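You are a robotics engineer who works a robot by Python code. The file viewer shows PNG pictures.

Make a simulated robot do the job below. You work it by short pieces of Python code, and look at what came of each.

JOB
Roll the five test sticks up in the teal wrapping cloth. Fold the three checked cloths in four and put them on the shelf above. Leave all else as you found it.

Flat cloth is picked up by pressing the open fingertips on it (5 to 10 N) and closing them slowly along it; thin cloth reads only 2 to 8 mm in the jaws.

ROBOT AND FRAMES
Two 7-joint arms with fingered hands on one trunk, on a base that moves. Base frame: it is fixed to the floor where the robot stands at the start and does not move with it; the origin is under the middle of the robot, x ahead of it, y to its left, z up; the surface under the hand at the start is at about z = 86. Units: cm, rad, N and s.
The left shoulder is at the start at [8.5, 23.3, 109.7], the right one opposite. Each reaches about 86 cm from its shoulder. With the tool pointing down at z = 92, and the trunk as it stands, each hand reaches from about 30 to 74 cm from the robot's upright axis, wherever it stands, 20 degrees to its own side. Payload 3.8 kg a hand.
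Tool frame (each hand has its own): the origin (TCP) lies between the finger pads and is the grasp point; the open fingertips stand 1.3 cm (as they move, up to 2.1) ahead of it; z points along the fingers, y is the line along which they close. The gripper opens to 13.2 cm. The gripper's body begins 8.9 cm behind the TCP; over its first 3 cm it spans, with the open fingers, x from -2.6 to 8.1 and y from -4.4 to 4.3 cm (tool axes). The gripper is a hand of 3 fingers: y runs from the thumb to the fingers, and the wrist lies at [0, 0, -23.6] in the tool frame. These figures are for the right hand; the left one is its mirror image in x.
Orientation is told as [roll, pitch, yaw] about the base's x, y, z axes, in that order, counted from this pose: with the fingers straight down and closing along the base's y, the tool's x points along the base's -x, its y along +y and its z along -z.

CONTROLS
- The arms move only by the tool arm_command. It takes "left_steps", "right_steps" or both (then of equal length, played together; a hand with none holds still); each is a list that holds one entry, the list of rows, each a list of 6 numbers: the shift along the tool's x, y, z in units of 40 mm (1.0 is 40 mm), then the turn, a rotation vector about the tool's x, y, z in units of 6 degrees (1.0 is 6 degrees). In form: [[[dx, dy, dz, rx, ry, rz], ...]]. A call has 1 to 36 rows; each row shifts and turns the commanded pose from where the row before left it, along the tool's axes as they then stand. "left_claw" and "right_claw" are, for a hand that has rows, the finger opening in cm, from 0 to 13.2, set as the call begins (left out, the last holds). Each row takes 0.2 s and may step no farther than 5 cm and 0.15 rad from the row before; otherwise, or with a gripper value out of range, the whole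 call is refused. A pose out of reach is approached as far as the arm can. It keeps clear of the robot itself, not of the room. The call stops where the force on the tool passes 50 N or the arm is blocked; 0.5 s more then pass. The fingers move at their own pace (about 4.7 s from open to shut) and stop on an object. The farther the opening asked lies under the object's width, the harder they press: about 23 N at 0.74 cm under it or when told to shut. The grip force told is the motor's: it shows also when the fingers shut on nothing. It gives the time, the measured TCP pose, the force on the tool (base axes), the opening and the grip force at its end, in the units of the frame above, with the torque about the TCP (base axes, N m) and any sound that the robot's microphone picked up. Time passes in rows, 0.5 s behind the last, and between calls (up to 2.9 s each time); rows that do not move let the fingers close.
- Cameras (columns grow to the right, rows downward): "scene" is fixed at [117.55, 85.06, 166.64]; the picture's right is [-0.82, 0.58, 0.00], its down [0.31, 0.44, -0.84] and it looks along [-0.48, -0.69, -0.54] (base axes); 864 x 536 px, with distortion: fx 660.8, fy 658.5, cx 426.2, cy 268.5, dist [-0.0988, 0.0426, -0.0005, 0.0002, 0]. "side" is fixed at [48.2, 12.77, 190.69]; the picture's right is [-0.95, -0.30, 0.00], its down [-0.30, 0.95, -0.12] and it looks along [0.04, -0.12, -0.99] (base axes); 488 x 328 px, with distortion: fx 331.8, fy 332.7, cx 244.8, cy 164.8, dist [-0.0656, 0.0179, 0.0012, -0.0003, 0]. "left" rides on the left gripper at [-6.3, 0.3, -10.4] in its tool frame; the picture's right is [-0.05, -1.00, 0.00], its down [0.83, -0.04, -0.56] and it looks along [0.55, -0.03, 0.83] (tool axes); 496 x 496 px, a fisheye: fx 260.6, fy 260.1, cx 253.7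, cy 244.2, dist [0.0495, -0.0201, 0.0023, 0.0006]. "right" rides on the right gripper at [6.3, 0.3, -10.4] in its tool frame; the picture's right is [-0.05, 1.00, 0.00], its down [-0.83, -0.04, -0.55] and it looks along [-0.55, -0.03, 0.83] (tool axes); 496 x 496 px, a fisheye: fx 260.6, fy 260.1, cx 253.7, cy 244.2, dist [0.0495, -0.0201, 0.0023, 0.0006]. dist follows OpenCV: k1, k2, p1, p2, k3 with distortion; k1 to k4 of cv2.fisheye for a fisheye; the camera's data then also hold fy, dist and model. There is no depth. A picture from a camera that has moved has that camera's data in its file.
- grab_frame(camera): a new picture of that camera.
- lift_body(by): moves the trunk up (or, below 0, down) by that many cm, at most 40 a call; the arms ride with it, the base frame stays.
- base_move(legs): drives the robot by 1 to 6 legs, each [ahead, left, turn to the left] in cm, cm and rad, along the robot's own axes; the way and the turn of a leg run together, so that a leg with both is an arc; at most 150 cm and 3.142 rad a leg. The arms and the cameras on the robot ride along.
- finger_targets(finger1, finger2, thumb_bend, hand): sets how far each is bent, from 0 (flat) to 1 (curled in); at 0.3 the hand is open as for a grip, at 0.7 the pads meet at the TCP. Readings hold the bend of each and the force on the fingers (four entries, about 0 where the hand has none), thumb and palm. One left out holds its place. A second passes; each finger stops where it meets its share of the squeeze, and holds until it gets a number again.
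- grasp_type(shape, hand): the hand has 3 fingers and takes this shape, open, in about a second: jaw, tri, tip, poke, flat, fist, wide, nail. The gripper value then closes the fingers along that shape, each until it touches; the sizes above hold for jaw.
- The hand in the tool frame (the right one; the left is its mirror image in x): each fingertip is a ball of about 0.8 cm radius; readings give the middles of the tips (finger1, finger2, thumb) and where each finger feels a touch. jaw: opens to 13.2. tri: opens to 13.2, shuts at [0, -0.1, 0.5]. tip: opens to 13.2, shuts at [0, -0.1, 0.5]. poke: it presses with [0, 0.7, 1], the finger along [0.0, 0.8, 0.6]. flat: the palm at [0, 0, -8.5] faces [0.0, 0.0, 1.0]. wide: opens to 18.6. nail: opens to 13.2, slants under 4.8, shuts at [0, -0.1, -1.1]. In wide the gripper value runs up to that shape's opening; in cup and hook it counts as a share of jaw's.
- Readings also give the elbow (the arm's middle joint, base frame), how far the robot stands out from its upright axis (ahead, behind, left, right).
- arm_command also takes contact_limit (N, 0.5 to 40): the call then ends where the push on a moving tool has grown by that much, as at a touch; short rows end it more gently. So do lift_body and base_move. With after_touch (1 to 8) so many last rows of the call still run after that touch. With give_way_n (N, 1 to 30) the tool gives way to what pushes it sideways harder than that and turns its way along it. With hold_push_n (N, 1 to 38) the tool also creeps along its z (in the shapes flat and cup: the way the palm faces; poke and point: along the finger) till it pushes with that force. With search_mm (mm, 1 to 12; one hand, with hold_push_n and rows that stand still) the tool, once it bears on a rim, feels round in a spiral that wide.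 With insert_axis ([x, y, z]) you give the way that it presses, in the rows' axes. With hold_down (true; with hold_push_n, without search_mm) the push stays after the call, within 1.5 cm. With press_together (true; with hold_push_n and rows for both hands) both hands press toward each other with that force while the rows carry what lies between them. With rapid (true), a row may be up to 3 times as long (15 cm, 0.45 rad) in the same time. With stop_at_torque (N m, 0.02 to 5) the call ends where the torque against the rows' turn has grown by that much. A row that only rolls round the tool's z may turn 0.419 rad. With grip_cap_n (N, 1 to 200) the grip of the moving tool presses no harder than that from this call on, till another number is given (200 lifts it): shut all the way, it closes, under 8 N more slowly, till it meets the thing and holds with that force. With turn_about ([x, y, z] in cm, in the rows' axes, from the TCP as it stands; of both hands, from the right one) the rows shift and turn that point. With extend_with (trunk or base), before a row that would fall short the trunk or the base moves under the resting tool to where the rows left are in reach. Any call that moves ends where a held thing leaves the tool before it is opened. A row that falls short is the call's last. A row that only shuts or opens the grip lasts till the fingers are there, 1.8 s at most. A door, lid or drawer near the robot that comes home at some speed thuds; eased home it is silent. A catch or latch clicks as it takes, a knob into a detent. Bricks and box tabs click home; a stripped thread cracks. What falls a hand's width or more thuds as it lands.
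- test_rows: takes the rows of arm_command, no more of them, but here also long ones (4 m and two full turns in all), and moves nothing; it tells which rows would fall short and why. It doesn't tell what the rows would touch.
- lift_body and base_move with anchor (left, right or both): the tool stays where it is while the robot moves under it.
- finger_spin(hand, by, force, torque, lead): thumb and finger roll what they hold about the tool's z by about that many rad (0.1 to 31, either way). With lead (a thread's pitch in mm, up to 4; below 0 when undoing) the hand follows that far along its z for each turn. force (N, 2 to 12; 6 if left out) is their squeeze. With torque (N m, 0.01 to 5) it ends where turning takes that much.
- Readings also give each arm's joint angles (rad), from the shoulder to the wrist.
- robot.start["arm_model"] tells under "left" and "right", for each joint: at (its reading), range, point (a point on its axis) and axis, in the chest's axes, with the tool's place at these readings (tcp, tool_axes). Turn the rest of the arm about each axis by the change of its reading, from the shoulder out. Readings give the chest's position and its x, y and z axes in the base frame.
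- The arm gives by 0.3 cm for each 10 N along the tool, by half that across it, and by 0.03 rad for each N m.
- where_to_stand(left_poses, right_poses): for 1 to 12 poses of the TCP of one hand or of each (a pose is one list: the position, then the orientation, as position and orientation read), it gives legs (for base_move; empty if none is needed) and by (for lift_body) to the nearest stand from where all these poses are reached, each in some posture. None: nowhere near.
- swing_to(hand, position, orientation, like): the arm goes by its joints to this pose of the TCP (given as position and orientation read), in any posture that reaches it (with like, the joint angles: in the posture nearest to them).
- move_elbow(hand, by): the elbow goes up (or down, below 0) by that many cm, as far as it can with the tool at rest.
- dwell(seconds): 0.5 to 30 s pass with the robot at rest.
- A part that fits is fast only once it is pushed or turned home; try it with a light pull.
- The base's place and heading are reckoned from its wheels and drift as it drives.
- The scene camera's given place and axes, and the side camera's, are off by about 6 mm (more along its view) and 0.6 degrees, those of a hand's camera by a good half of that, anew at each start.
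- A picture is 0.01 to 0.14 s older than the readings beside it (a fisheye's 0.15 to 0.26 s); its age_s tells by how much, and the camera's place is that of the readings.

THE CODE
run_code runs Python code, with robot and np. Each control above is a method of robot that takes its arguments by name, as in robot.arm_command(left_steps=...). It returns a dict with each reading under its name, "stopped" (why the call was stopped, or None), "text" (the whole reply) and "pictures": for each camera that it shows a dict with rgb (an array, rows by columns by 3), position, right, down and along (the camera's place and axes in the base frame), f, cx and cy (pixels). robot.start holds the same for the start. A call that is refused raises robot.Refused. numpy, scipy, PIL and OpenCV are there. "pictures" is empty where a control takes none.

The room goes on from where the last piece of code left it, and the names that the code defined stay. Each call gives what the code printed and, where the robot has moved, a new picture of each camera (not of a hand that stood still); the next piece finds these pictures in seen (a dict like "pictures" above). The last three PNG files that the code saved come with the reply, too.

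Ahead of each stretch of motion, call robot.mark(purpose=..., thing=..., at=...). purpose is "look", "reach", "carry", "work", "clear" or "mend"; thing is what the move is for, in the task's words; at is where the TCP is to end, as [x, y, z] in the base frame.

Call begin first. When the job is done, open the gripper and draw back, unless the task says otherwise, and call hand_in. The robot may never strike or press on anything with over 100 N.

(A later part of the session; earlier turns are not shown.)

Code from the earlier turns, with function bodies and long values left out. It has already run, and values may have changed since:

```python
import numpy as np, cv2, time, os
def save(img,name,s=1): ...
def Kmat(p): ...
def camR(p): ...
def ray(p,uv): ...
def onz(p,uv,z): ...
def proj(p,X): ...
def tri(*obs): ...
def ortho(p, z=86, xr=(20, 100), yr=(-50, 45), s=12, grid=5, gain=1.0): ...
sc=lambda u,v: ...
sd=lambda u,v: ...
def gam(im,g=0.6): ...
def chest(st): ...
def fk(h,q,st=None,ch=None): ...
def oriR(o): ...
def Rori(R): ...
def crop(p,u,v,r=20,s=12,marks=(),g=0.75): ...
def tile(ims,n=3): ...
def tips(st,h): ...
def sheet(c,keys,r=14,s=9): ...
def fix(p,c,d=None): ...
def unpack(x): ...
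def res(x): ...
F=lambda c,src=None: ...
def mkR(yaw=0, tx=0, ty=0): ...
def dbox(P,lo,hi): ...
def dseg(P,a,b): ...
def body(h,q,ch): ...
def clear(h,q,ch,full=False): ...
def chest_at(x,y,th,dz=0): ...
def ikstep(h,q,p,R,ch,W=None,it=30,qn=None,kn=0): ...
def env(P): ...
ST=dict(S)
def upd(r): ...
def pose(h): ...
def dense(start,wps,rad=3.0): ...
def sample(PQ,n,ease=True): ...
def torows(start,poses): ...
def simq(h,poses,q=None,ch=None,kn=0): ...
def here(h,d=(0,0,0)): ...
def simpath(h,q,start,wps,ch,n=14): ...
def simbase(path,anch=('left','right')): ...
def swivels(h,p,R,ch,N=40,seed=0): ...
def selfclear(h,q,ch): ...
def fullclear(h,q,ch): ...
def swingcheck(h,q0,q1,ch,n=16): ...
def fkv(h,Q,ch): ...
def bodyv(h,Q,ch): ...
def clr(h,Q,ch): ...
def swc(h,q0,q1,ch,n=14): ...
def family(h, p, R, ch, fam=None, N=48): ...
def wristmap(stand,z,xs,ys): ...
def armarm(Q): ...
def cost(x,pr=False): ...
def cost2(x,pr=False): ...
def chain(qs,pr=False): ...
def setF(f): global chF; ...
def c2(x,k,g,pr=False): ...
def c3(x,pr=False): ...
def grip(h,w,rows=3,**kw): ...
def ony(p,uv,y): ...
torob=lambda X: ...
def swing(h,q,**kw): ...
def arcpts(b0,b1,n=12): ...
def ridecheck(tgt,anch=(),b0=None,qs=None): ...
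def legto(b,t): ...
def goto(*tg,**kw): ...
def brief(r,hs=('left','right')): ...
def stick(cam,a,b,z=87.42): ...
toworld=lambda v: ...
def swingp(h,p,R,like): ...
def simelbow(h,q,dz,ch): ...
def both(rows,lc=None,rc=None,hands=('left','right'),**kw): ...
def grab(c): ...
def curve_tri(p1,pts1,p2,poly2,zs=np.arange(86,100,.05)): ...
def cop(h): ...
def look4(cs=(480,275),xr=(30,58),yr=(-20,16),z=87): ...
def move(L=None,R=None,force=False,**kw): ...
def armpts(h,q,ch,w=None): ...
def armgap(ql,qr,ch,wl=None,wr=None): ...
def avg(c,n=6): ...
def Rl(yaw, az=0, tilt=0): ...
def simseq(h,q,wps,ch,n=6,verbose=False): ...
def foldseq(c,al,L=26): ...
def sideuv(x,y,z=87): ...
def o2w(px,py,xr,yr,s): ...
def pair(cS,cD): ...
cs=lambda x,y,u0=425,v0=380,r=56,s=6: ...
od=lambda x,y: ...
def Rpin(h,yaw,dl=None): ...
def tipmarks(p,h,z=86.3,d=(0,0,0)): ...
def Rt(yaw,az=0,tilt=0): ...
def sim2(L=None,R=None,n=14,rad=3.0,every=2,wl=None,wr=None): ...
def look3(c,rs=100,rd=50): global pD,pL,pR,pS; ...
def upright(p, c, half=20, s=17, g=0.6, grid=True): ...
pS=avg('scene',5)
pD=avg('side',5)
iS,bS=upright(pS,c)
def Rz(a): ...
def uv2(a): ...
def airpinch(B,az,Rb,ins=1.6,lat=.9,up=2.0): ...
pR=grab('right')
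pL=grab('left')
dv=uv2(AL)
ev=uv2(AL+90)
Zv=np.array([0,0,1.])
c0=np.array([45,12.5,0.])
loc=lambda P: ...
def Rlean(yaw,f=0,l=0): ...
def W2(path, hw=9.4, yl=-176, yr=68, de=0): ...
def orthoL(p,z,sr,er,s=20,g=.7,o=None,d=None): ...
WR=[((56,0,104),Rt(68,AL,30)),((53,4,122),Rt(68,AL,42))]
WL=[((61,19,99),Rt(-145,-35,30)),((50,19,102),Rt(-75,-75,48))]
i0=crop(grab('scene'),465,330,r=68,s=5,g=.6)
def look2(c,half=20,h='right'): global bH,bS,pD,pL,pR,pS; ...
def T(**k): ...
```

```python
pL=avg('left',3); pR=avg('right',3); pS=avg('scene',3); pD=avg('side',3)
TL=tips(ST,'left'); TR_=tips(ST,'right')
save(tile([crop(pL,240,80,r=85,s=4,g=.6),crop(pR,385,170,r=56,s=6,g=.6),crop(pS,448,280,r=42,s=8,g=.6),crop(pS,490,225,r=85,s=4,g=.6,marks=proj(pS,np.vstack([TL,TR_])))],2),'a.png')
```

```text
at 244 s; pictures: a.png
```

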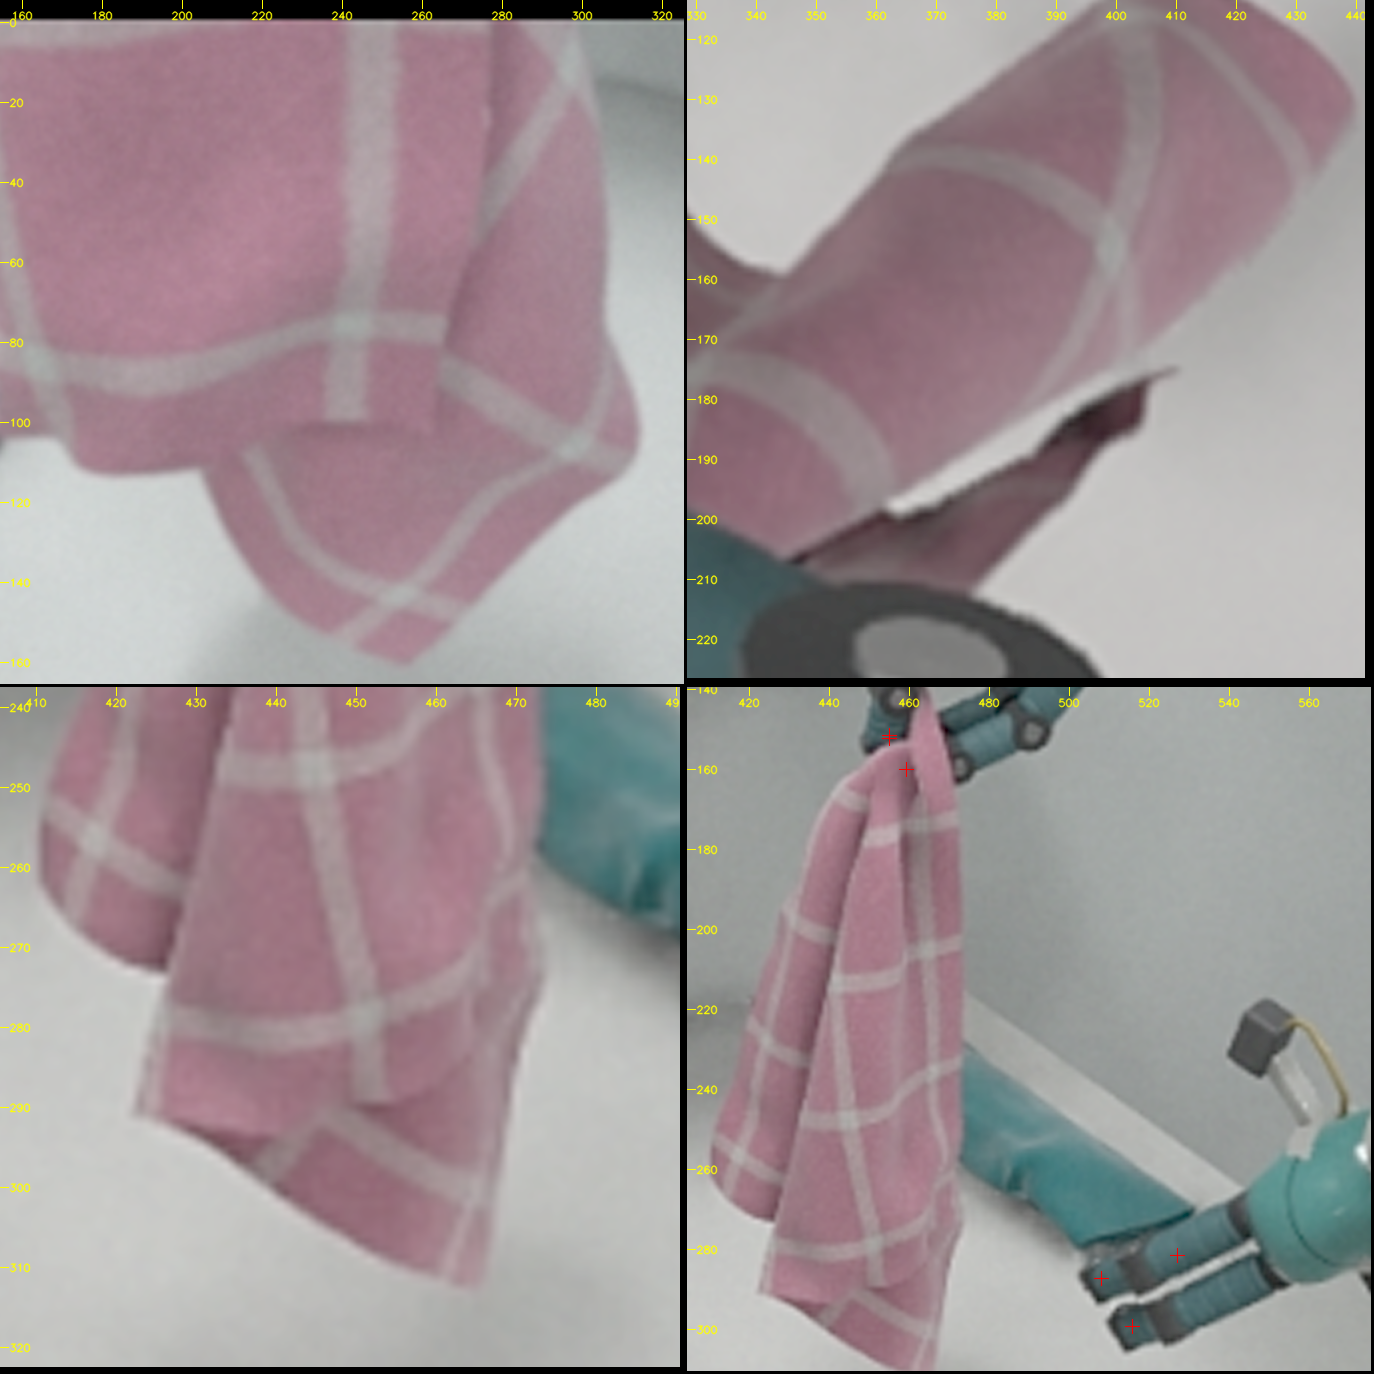

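```python
print('x1',T(L=(242,76),S=(465,272)))
print('x1 bottom',T(L=(240,100),S=(463.5,282)))
print('x2',T(L=(166,85),S=(452,279)), 'bottom',T(L=(172,106),S=(453,289)))
print('A',T(L=(263,102),R=(405,178)),T(L=(263,102),S=(468,278)))
print('D',T(L=(255,160),S=(465,312),R=(411,175)),T(L=(255,160),S=(465,312)),T(L=(255,160),R=(411,175)))
print('lobe',T(L=(314,103),R=(440,130)),T(L=(297,107),R=(421,123)),T(L=(296,12),R=(399,155)))
print('lobe2',T(L=(216,108),S=(438,297)),T(L=(216,108),S=(447,291)))
save(tile([crop(pR,300,200,r=170,s=2,g=.6),crop(pS,450,230,r=85,s=4,g=.8)],2),'a.png')
```

```text
x1 (array([ 53.45,   7.62, 100.6 ]), [0.42, 0.42])
x1 bottom (array([53.57,  7.56, 98.22]), [0.25, 0.25])
x2 (array([ 58.01,  10.07, 101.6 ]), [0.1, 0.1]) bottom (array([57.91, 10.29, 99.62]), [0.06, 0.06])
A (array([51.88,  7.95, 99.41]), [0.27, 0.27]) (array([51.86,  6.8 , 97.94]), [0.16, 0.16])
D (array([52.75,  8.7 , 91.76]), [1.04, 0.72, 0.7]) (array([52.07,  7.1 , 89.99]), [0.22, 0.22]) (array([52.23,  9.08, 93.01]), [0.65, 0.65])
lobe (array([47.66,  3.62, 96.55]), [0.14, 0.14]) (array([49.52,  2.59, 94.51]), [0.3, 0.3]) (array([ 50.73,   4.57, 105.43]), [0.02, 0.02])
lobe2 (array([56.94,  4.79, 94.13]), [0.18, 0.18]) (array([56.14,  6.47, 96.11]), [0.22, 0.22])
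at 244 s; pictures: a.png
```

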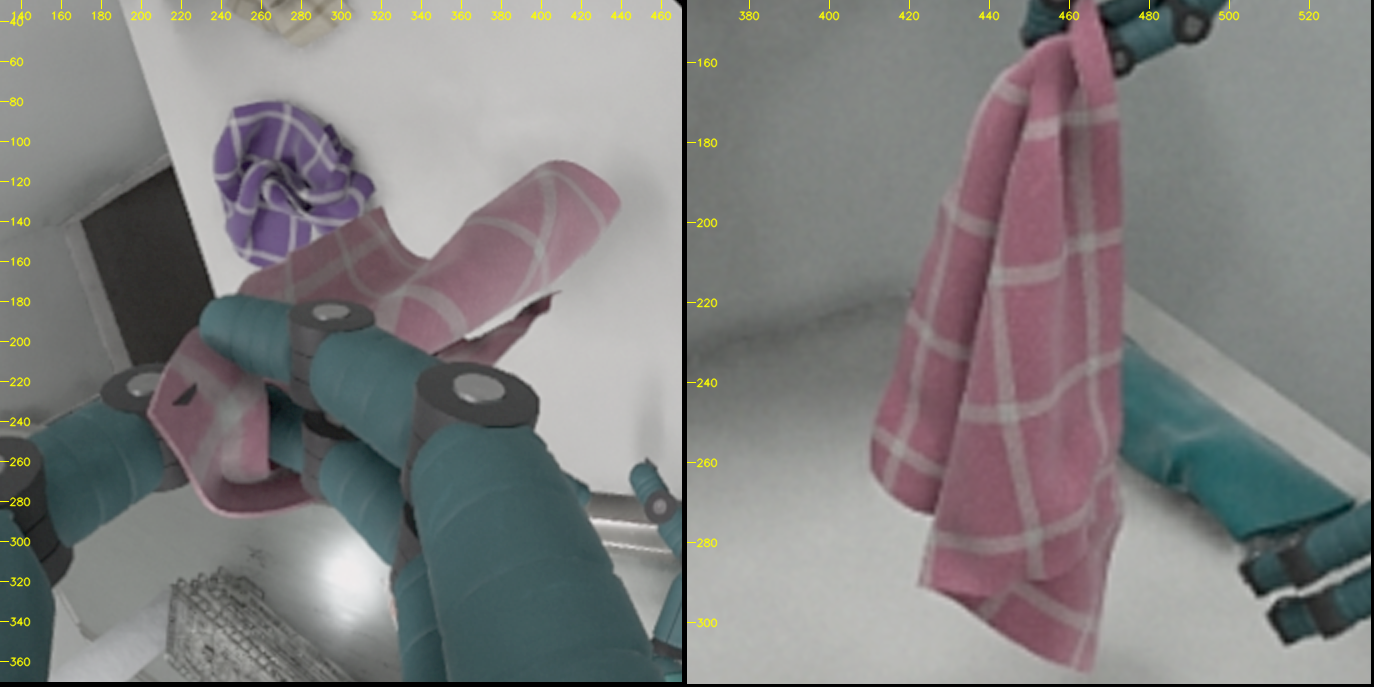

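```python
WR=[((49.5,2,119.7),Rt(38,-22,22))]
WL=[((44.5,12.5,101),Rt(-48,-48,50))]
Q=sim2(WL,WR,n=7,every=2,wl=2.6)
```

```text
l [ 48.  17. 102.] q[ 2.01  1.44 -1.21  2.33 -1.92  0.99 -0.62] e0.0 (7.6, 'beak', 'upper') self20 | r [ 52.   4. 121.] q[ 2.58  0.73 -1.34  1.2  -1.57  1.55  1.01] e0.0 (12.8, 'shelf', 'upper') self14 |  (13.3, 'cam', 'fing')
l [ 47.  15. 101.] q[ 2.06  1.26 -1.23  2.36 -2.09  1.23 -0.28] e0.0 (7.2, 'beak', 'upper') self16 | r [ 51.   3. 121.] q[ 2.58  0.71 -1.33  1.1  -1.5   1.63  1.11] e0.0 (12.8, 'shelf', 'upper') self13 |  (12.2, 'cam', 'fing')
l [ 45.  13. 101.] q[ 2.11  1.08 -1.26  2.34 -2.16  1.44 -0.04] e0.0 (7.4, 'beak', 'upper') self13 | r [ 50.   2. 120.] q[ 2.57  0.7  -1.32  1.01 -1.43  1.71  1.21] e0.0 (12.7, 'shelf', 'upper') self13 |  (11.7, 'cam', 'fing')
l [ 44.  13. 101.] q[ 2.12  1.04 -1.27  2.33 -2.17  1.49  0.  ] e0.0 (7.6, 'beak', 'upper') self12 | r [ 50.   2. 120.] q[ 2.57  0.69 -1.32  0.99 -1.41  1.72  1.23] e0.0 (12.6, 'shelf', 'upper') self13 |  (11.7, 'cam', 'fing')
at 244 s; pictures: none, as the robot has not moved
```

```python
robot.mark(purpose='reach',thing='pink checked cloth, second corner',at=[49,6,98])
r=move(L=WL,R=WR,n=8,hold=3)
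pL=avg('left',3); pR=avg('right',3); pS=avg('scene',3); pD=avg('side',3)
save(tile([crop(pL,250,130,r=113,s=3,g=.6),crop(pR,340,190,r=113,s=3,g=.6),crop(pS,470,240,r=85,s=4,g=.6),crop(pD,240,170,r=42,s=8,g=.8)],2),'a.png')
```

```text
t 246.6 stopped: None
  left [ 44.53  12.49 101.09] [ -0.4 -50.1 -47.6] F [-0.7, -0.5, 0.7] w 2.87 gf 0.0 elb [ 51.  49. 117.] q [ 2.12  1.04 -1.26  2.33 -2.17  1.49  0.  ] (7.5, 'beak', 'upper')
  right [ 49.53   1.96 119.61] [-19.5 -10.8  40.1] F [0.0, 0.1, 0.1] w 0.0 gf 23.1 elb [ 16.  -3. 128.] q [ 2.56  0.7  -1.32  1.   -1.42  1.72  1.23] (12.4, 'shelf', 'upper')
at 247 s; pictures: scene, right, left, side, a.png
```

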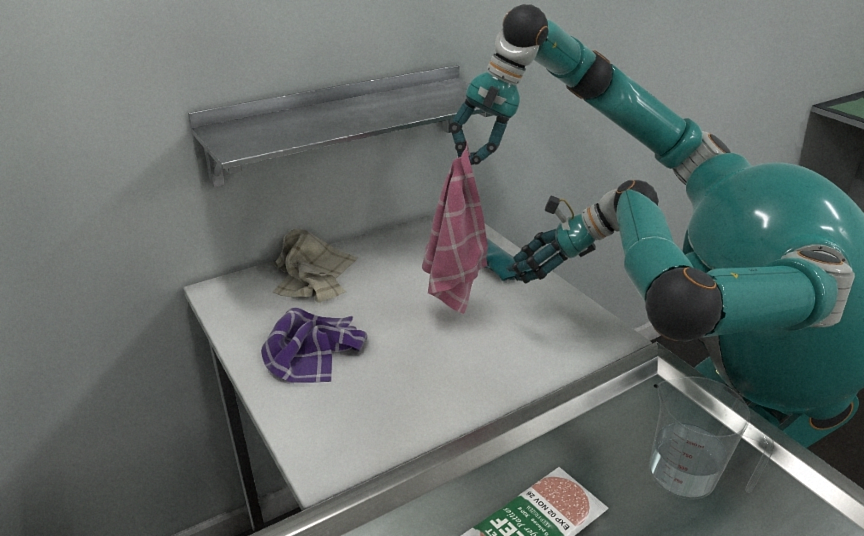

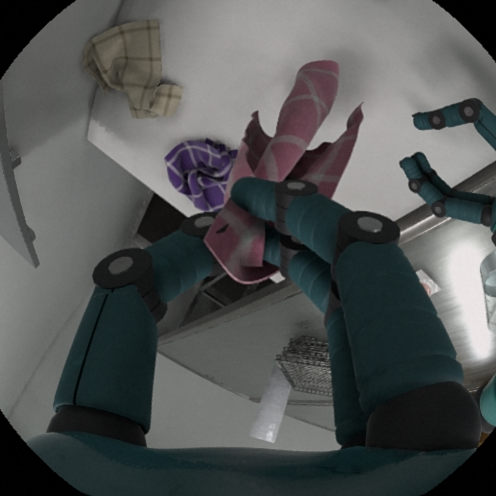

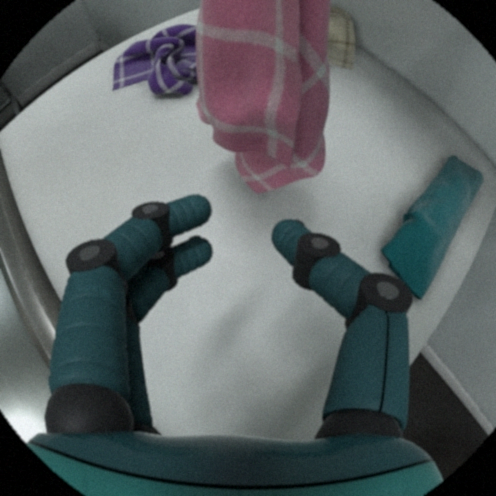

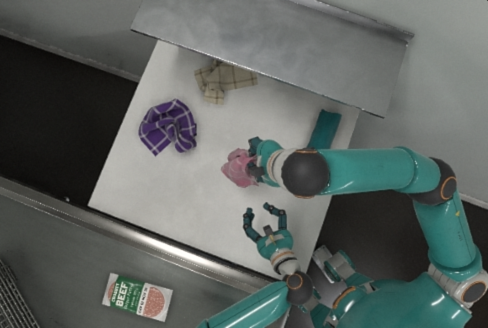

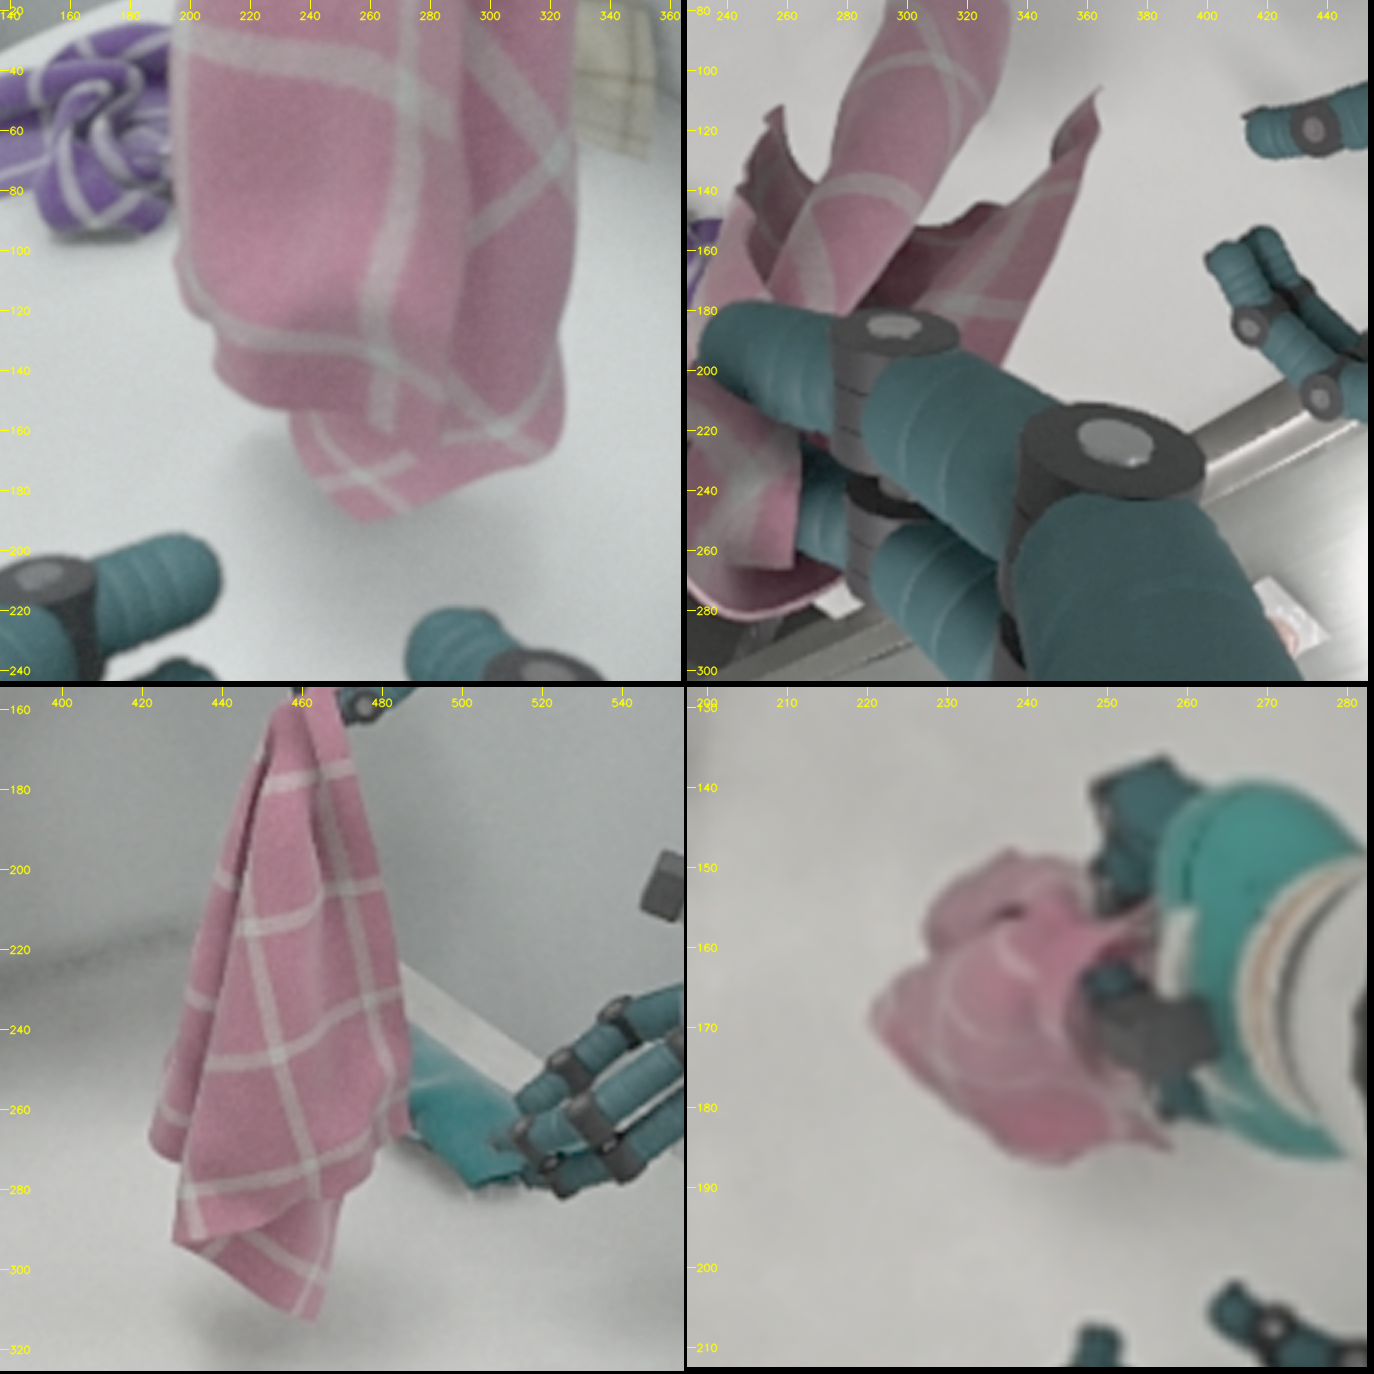

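```python
print('A',T(L=(283,169),R=(365,105)),T(L=(283,169),S=(487,267)),T(L=(283,169),D=(258,185)),T(L=(283,169),R=(365,105),S=(487,267),D=(258,185)))
print('x1',T(L=(263,134),S=(479,266)),T(L=(263,134),R=(347,139)))
print('x1 edge',T(L=(288,150),S=(487,256)),T(L=(288,150),R=(362,131)))
print('x1 up edge',T(L=(290,55),S=(485,230)),T(L=(290,55),R=(342,180)))
print('x2',T(L=(200,115),S=(462,274)))
print('lobe',T(L=(324,160),R=(338,66)),T(L=(322,70),R=(312,98)))
```

```text
A (array([46.35,  6.29, 97.84]), [0.18, 0.18]) (array([46.59,  6.18, 97.84]), [0.12, 0.12]) (array([46.74,  5.63, 96.84]), [0.14, 0.14]) (array([46.48,  6.01, 97.74]), [0.23, 0.39, 0.08, 0.42])
x1 (array([48.81,  6.1 , 99.11]), [0.19, 0.19]) (array([ 49.01,   6.79, 100.44]), [0.72, 0.72])
x1 edge (array([ 46.62,   6.12, 100.14]), [0.26, 0.26]) (array([ 46.97,   7.1 , 101.16]), [0.81, 0.81])
x1 up edge (array([ 47.72,   6.15, 106.19]), [0.15, 0.15]) (array([ 48.9 ,   7.03, 107.17]), [1.69, 1.69])
x2 (array([53.42,  7.38, 99.26]), [0.33, 0.33])
lobe (array([45.42,  1.47, 95.26]), [0.15, 0.15]) (array([ 48.3 ,   1.36, 102.72]), [0.03, 0.03])
at 247 s; pictures: none, as the robot has not moved
```

```python
An=np.array([46.5,6.15,97.8]); az=-35; Ra=Rt(az,az,46)
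Pg=airpinch(An,az,Ra,ins=1.8,lat=-.6,up=1.9)
WL=[(Pg-4.3*uv2(az)+np.array([0,0,1.3]),Ra),(Pg,Ra)]
Q=sim2(WL,None,n=8,every=2,rad=1.2,wl=2.8)
assert max(s[0][5] for s in Q['left'])<1.96 and max(s[0][3] for s in Q['left'])<2.47
r=move(L=WL,n=8,rad=1.2,hold=1)
pL=grab('left'); pR=grab('right')
save(tile([crop(pL,250,190,r=113,s=3,g=.6),crop(pR,350,140,r=68,s=5,g=.6)],2),'a.png')
```

```text
l [ 45.  11. 101.] q[ 2.15  0.94 -1.28  2.24 -2.14  1.56  0.06] e0.0 (8.0, 'beak', 'upper') self13 |  (10.1, 'cam', 'fing')
l [ 45.   9. 101.] q[ 2.19  0.83 -1.29  2.11 -2.1   1.64  0.11] e0.0 (8.8, 'beak', 'upper') self14 |  (8.2, 'cam', 'fing')
l [ 46.   7. 101.] q[ 2.18  0.79 -1.31  2.   -2.12  1.61  0.08] e0.0 (8.7, 'beak', 'upper') self15 |  (6.5, 'cam', 'fing')
l [ 48.   6. 100.] q[ 2.16  0.79 -1.32  1.94 -2.14  1.57  0.04] e0.0 (8.4, 'beak', 'upper') self15 |  (5.9, 'cam', 'fing')
t 250.2 stopped: None
  left [48.14  5.76 99.97] [  0.1 -46.1 -35.1] F [-0.8, -0.7, 0.3] w 2.87 gf 0.2 elb [ 50.  41. 116.] q [ 2.15  0.78 -1.32  1.93 -2.15  1.57  0.03] (8.2, 'beak', 'upper')
at 250 s; pictures: scene, left, side, a.png
```

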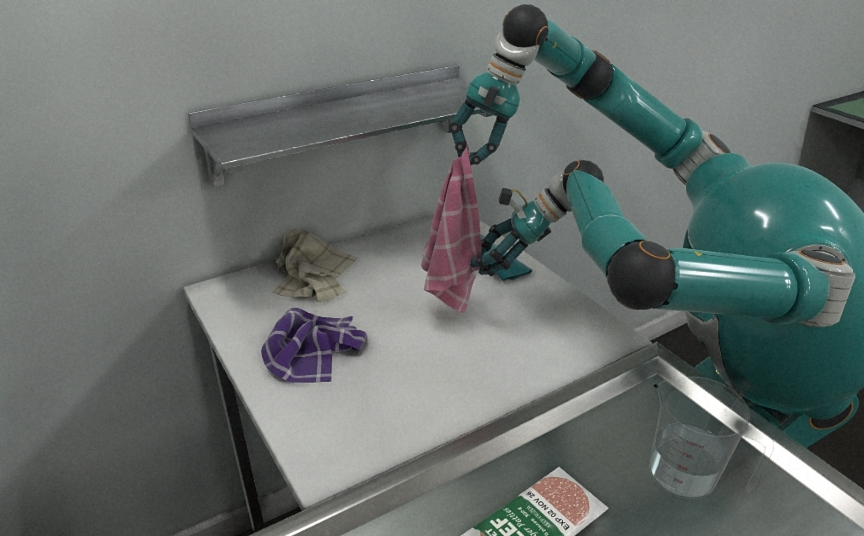

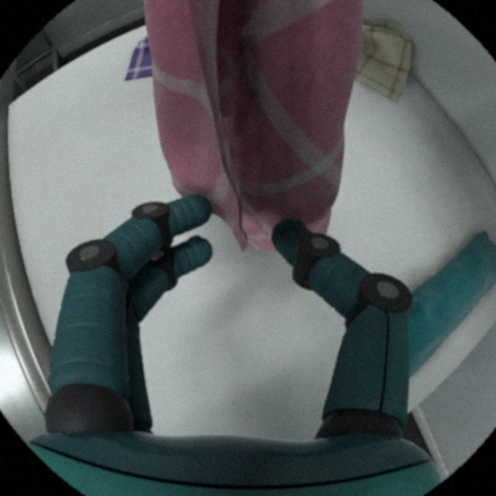

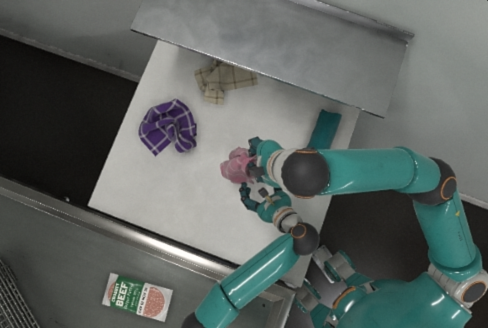

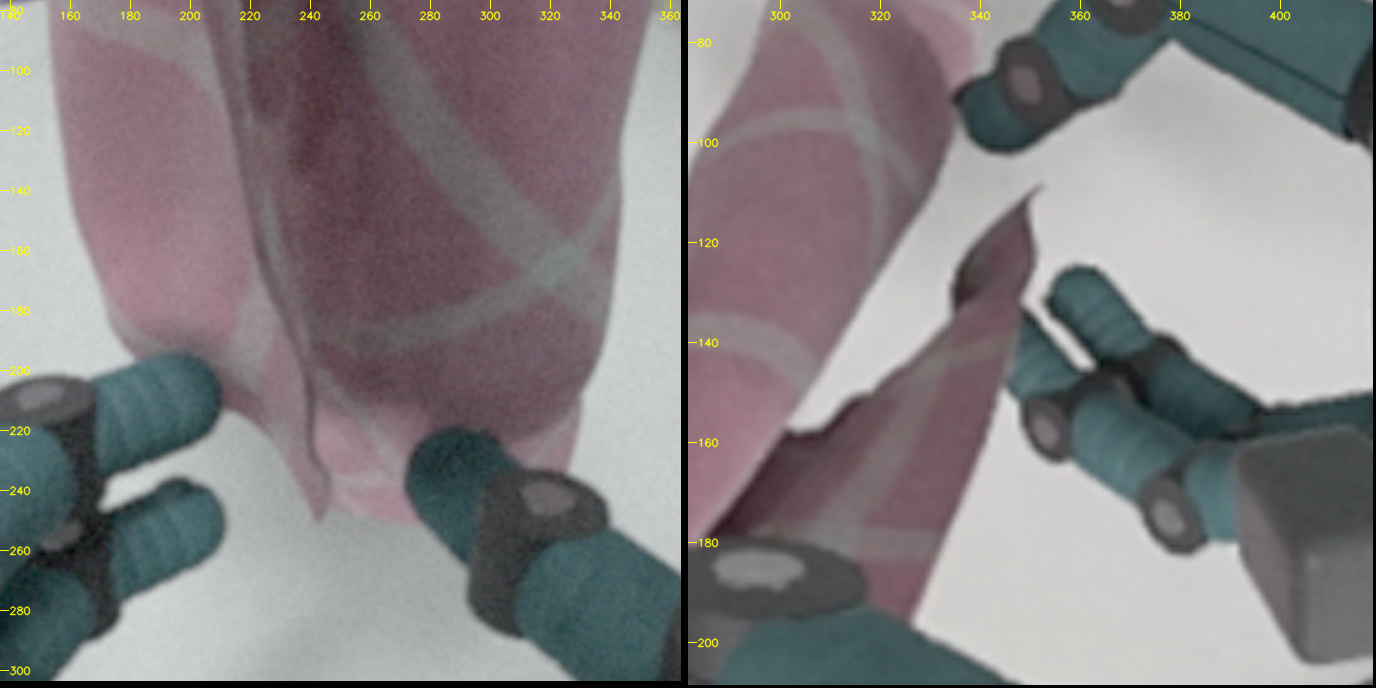

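```python
pL=avg('left',2); pR=avg('right',2)
A2,e=T(L=(243,250),R=(353,108)); p,R=pose('left'); print(A2,e,(R.T@(A2-p)).round(2))
E2,e=T(L=(236,185),R=(351,124)); print(E2,e,(R.T@(E2-p)).round(2))
print(tips(ST,'left').round(2),proj(pR,tips(ST,'left')))
save(tile([crop(pL,250,190,r=85,s=4,g=.6),crop(pR,350,130,r=42,s=8,g=.6,marks=proj(pR,tips(ST,'left')))],2),'a.png')
```

```text
[47.73  5.74 96.86] [0.17, 0.17] [ 2.46 -0.26  1.92]
[ 47.83   5.48 104.55] [0.62, 0.62] [-3.23 -0.4  -3.25]
[[ 50.51   6.87 100.44]
 [ 49.05   7.8   98.74]
 [ 47.1    3.68  99.73]] [[341.19  142.766]
 [356.93  134.257]
 [340.974  98.453]]
at 250 s; pictures: a.png
```

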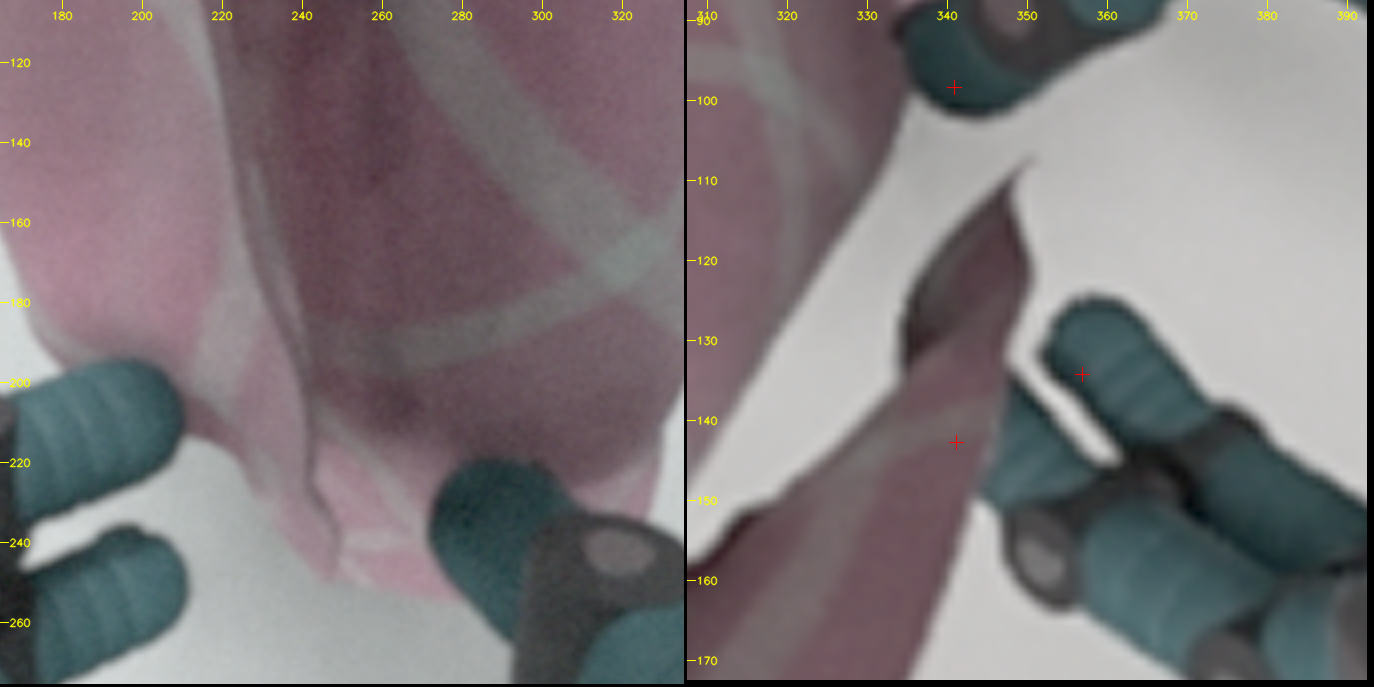

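```python
r=move(L=[(Pg+1.6*uv2(-12)+np.array([0,0,-.9]),Ra)],n=2)
p0=grab('left'); p1=grab('right')
r=grip('left',0,rows=7); print(ST['left_fingertips'])
pR=grab('right'); pL=grab('left')
save(tile([crop(p0,250,220,r=85,s=4,g=.6),crop(p1,345,130,r=56,s=6,g=.6),crop(pL,250,220,r=85,s=4,g=.6),crop(pR,345,130,r=56,s=6,g=.6)],2),'a.png')
```

```text
t 251.3 stopped: None
  left [49.54  5.48 99.13] [  0.1 -46.2 -35.1] F [-1.0, -0.4, 0.5] w 2.87 gf 0.0 elb [ 50.  42. 116.] q [ 2.13  0.79 -1.33  1.91 -2.17  1.54  0.  ] (7.7, 'beak', 'upper')
t 254.6 stopped: None
  left [49.57  5.49 99.11] [  0.  -46.2 -35.1] F [-1.3, -0.7, 0.4] w 0.0 gf 23.1 elb [ 50.  42. 116.] q [ 2.13  0.79 -1.33  1.91 -2.17  1.54  0.  ] (7.7, 'beak', 'upper')
[[-1.22, 0.25, 0.55], [1.16, -0.15, 0.36], [-0.02, -0.28, 0.3]]
at 255 s; pictures: scene, left, side, a.png
```

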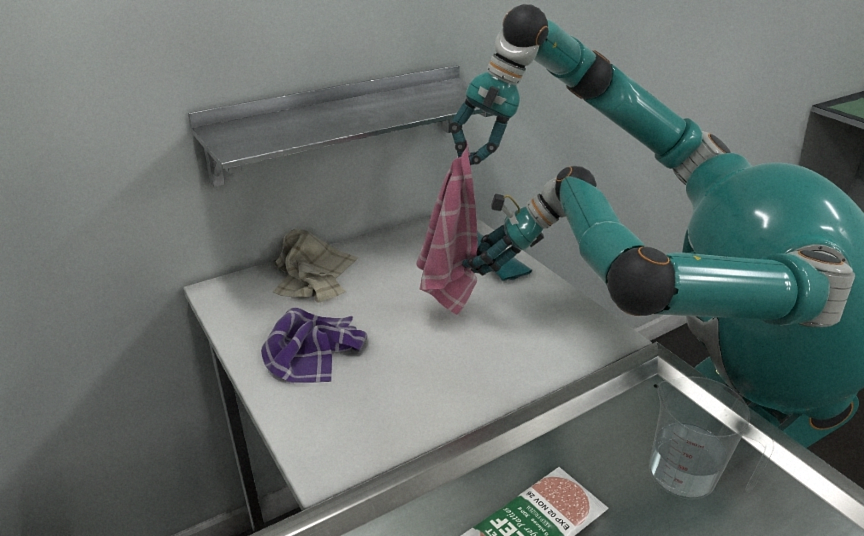

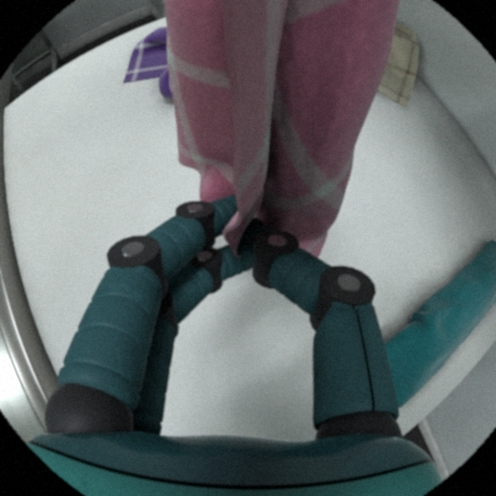

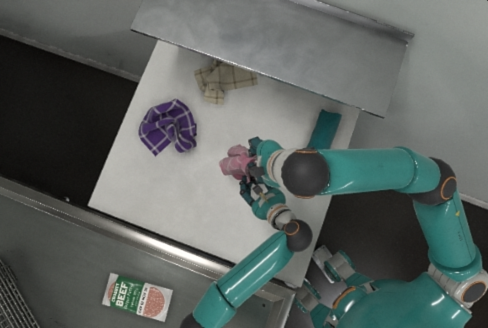

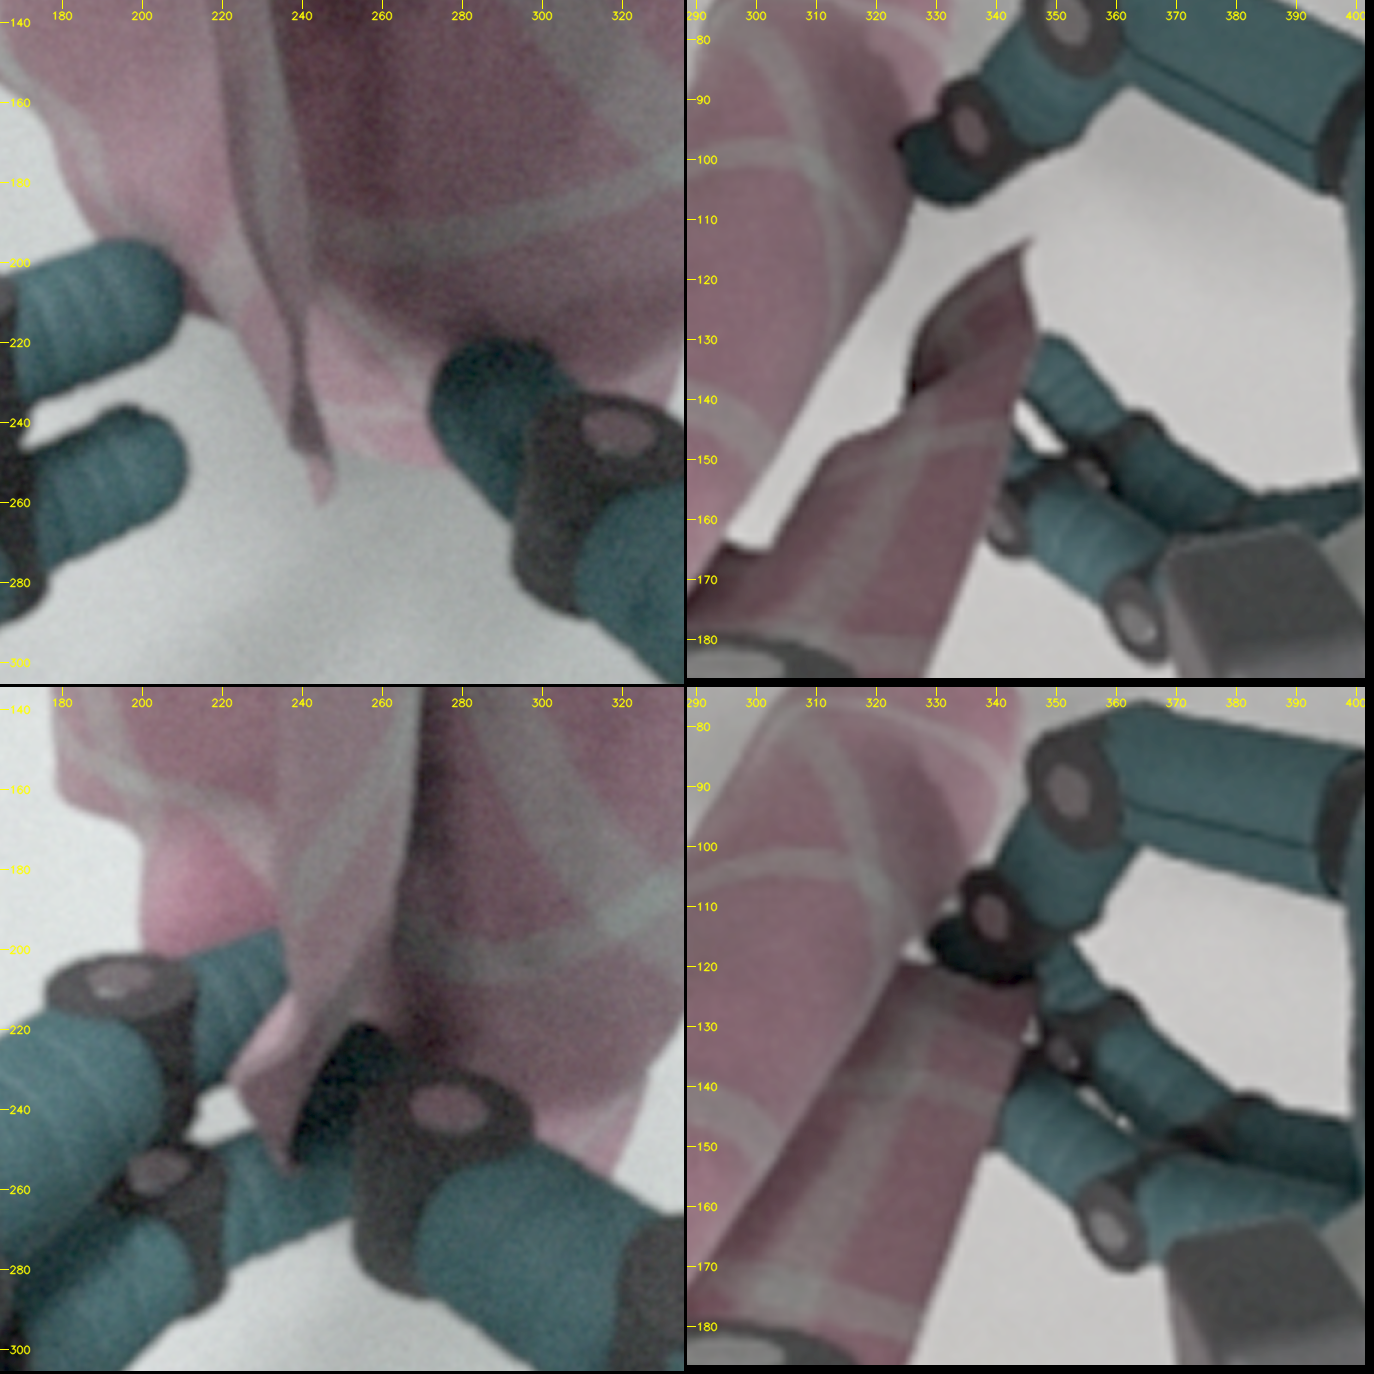

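```python
robot.mark(purpose='work',thing='pink checked cloth',at=list((c0-2*dv+113*Zv).round(1)))
WL=[((49,14,103),Rt(-75,-45,34)),(c0-2*dv+10.4*ev+113*Zv,Rlean(-112,24,-4))]
WR=[(c0-2*dv-10.4*ev+113*Zv,Rlean(68,22,4))]
Q=sim2(WL,WR,n=13,every=2)
pl=sample(dense(pose('left'),WL),13); pr=sample(dense(pose('right'),WR),13)
print([round(float(np.linalg.norm(a[0]-b[0])),1) for a,b in zip(pl,pr)])
```

```text
l [ 49.   8. 100.] q[ 2.15  0.89 -1.31  1.97 -2.07  1.5  -0.2 ] e0.0 (8.0, 'beak', 'upper') self16 | r [ 48.   2. 119.] q[ 2.54  0.76 -1.3   1.13 -1.41  1.71  1.22] e0.0 (11.7, 'shelf', 'upper') self14 |  (4.7, 'cam', 'fing')
l [ 49.  11. 101.] q[ 2.18  1.   -1.29  2.02 -1.93  1.46 -0.48] e0.0 (8.4, 'beak', 'upper') self17 | r [ 46.   2. 118.] q[ 2.52  0.83 -1.28  1.28 -1.4   1.69  1.21] e0.0 (11.1, 'shelf', 'upper') self15 |  (4.2, 'cam', 'fing')
l [ 49.  14. 103.] q[ 2.21  1.09 -1.26  2.04 -1.78  1.45 -0.78] e0.0 (8.8, 'beak', 'upper') self18 | r [ 45.   3. 116.] q[ 2.49  0.89 -1.27  1.4  -1.38  1.67  1.19] e0.0 (11.0, 'shelf', 'fore') self16 |  (4.9, 'cam', 'fing')
l [ 48.  17. 106.] q[ 2.27  1.15 -1.23  2.03 -1.62  1.52 -1.07] e0.0 (9.8, 'beak', 'upper') self18 | r [ 43.   3. 115.] q[ 2.47  0.95 -1.25  1.52 -1.37  1.66  1.15] e0.0 (10.9, 'shelf', 'fore') self16 |  (6.5, 'cam', 'fing')
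l [ 48.  20. 109.] q[ 2.35  1.18 -1.2   2.   -1.48  1.63 -1.35] e0.0 (10.8, 'beak', 'upper') self19 | r [ 41.   3. 114.] q[ 2.45  1.   -1.23  1.62 -1.36  1.64  1.12] e0.0 (10.8, 'shelf', 'fore') self17 |  (7.6, 'cam', 'hand')
l [ 47.  22. 112.] q[ 2.41  1.2  -1.17  1.96 -1.39  1.74 -1.58] e0.0 (11.7, 'beak', 'upper') self19 | r [ 40.   4. 113.] q[ 2.43  1.05 -1.22  1.71 -1.35  1.63  1.08] e0.0 (10.9, 'shelf', 'fore') self17 |  (8.7, 'cam', 'hand')
l [ 47.  23. 113.] q[ 2.42  1.21 -1.16  1.95 -1.37  1.77 -1.63] e0.0 (11.8, 'beak', 'upper') self19 | r [ 39.   4. 113.] q[ 2.42  1.06 -1.22  1.73 -1.35  1.62  1.07] e0.0 (11.0, 'shelf', 'fore') self17 |  (9.1, 'cam', 'hand')
[20.3, 19.5, 18.8, 18.3, 18.0, 17.9, 17.6, 17.4, 17.6, 18.3, 19.2, 20.2, 20.8]
at 255 s; pictures: none, as the robot has not moved
```

```python
r=move(L=WL,R=WR,n=14,hold=2)
look3((43,13,102))
print(ST['left_fingertips'],ST['right_fingertips'])
```

```text
t 259.0 stopped: None
  left [ 47.    22.86 113.04] [  23.8   -4.  -112.7] F [-0.2, -0.7, 0.3] w 0.0 gf 23.1 elb [ 48.  55. 125.] q [ 2.43  1.21 -1.16  1.95 -1.36  1.77 -1.63] (11.8, 'beak', 'upper')
  right [ 39.25   3.64 113.09] [-21.5  -4.3  68.9] F [0.1, -0.2, 0.2] w 0.0 gf 22.9 elb [  8. -12. 125.] q [ 2.44  1.06 -1.23  1.72 -1.33  1.61  1.06] (11.1, 'shelf', 'fore')
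[[-1.19, 0.19, 0.64], [1.13, -0.04, 0.4], [0.03, -0.23, 0.33]] [[1.18, 0.06, 0.36], [-1.2, 0.49, 0.6], [-0.01, -0.28, 0.34]]
at 259 s; pictures: scene, right, left, side, a.png
```

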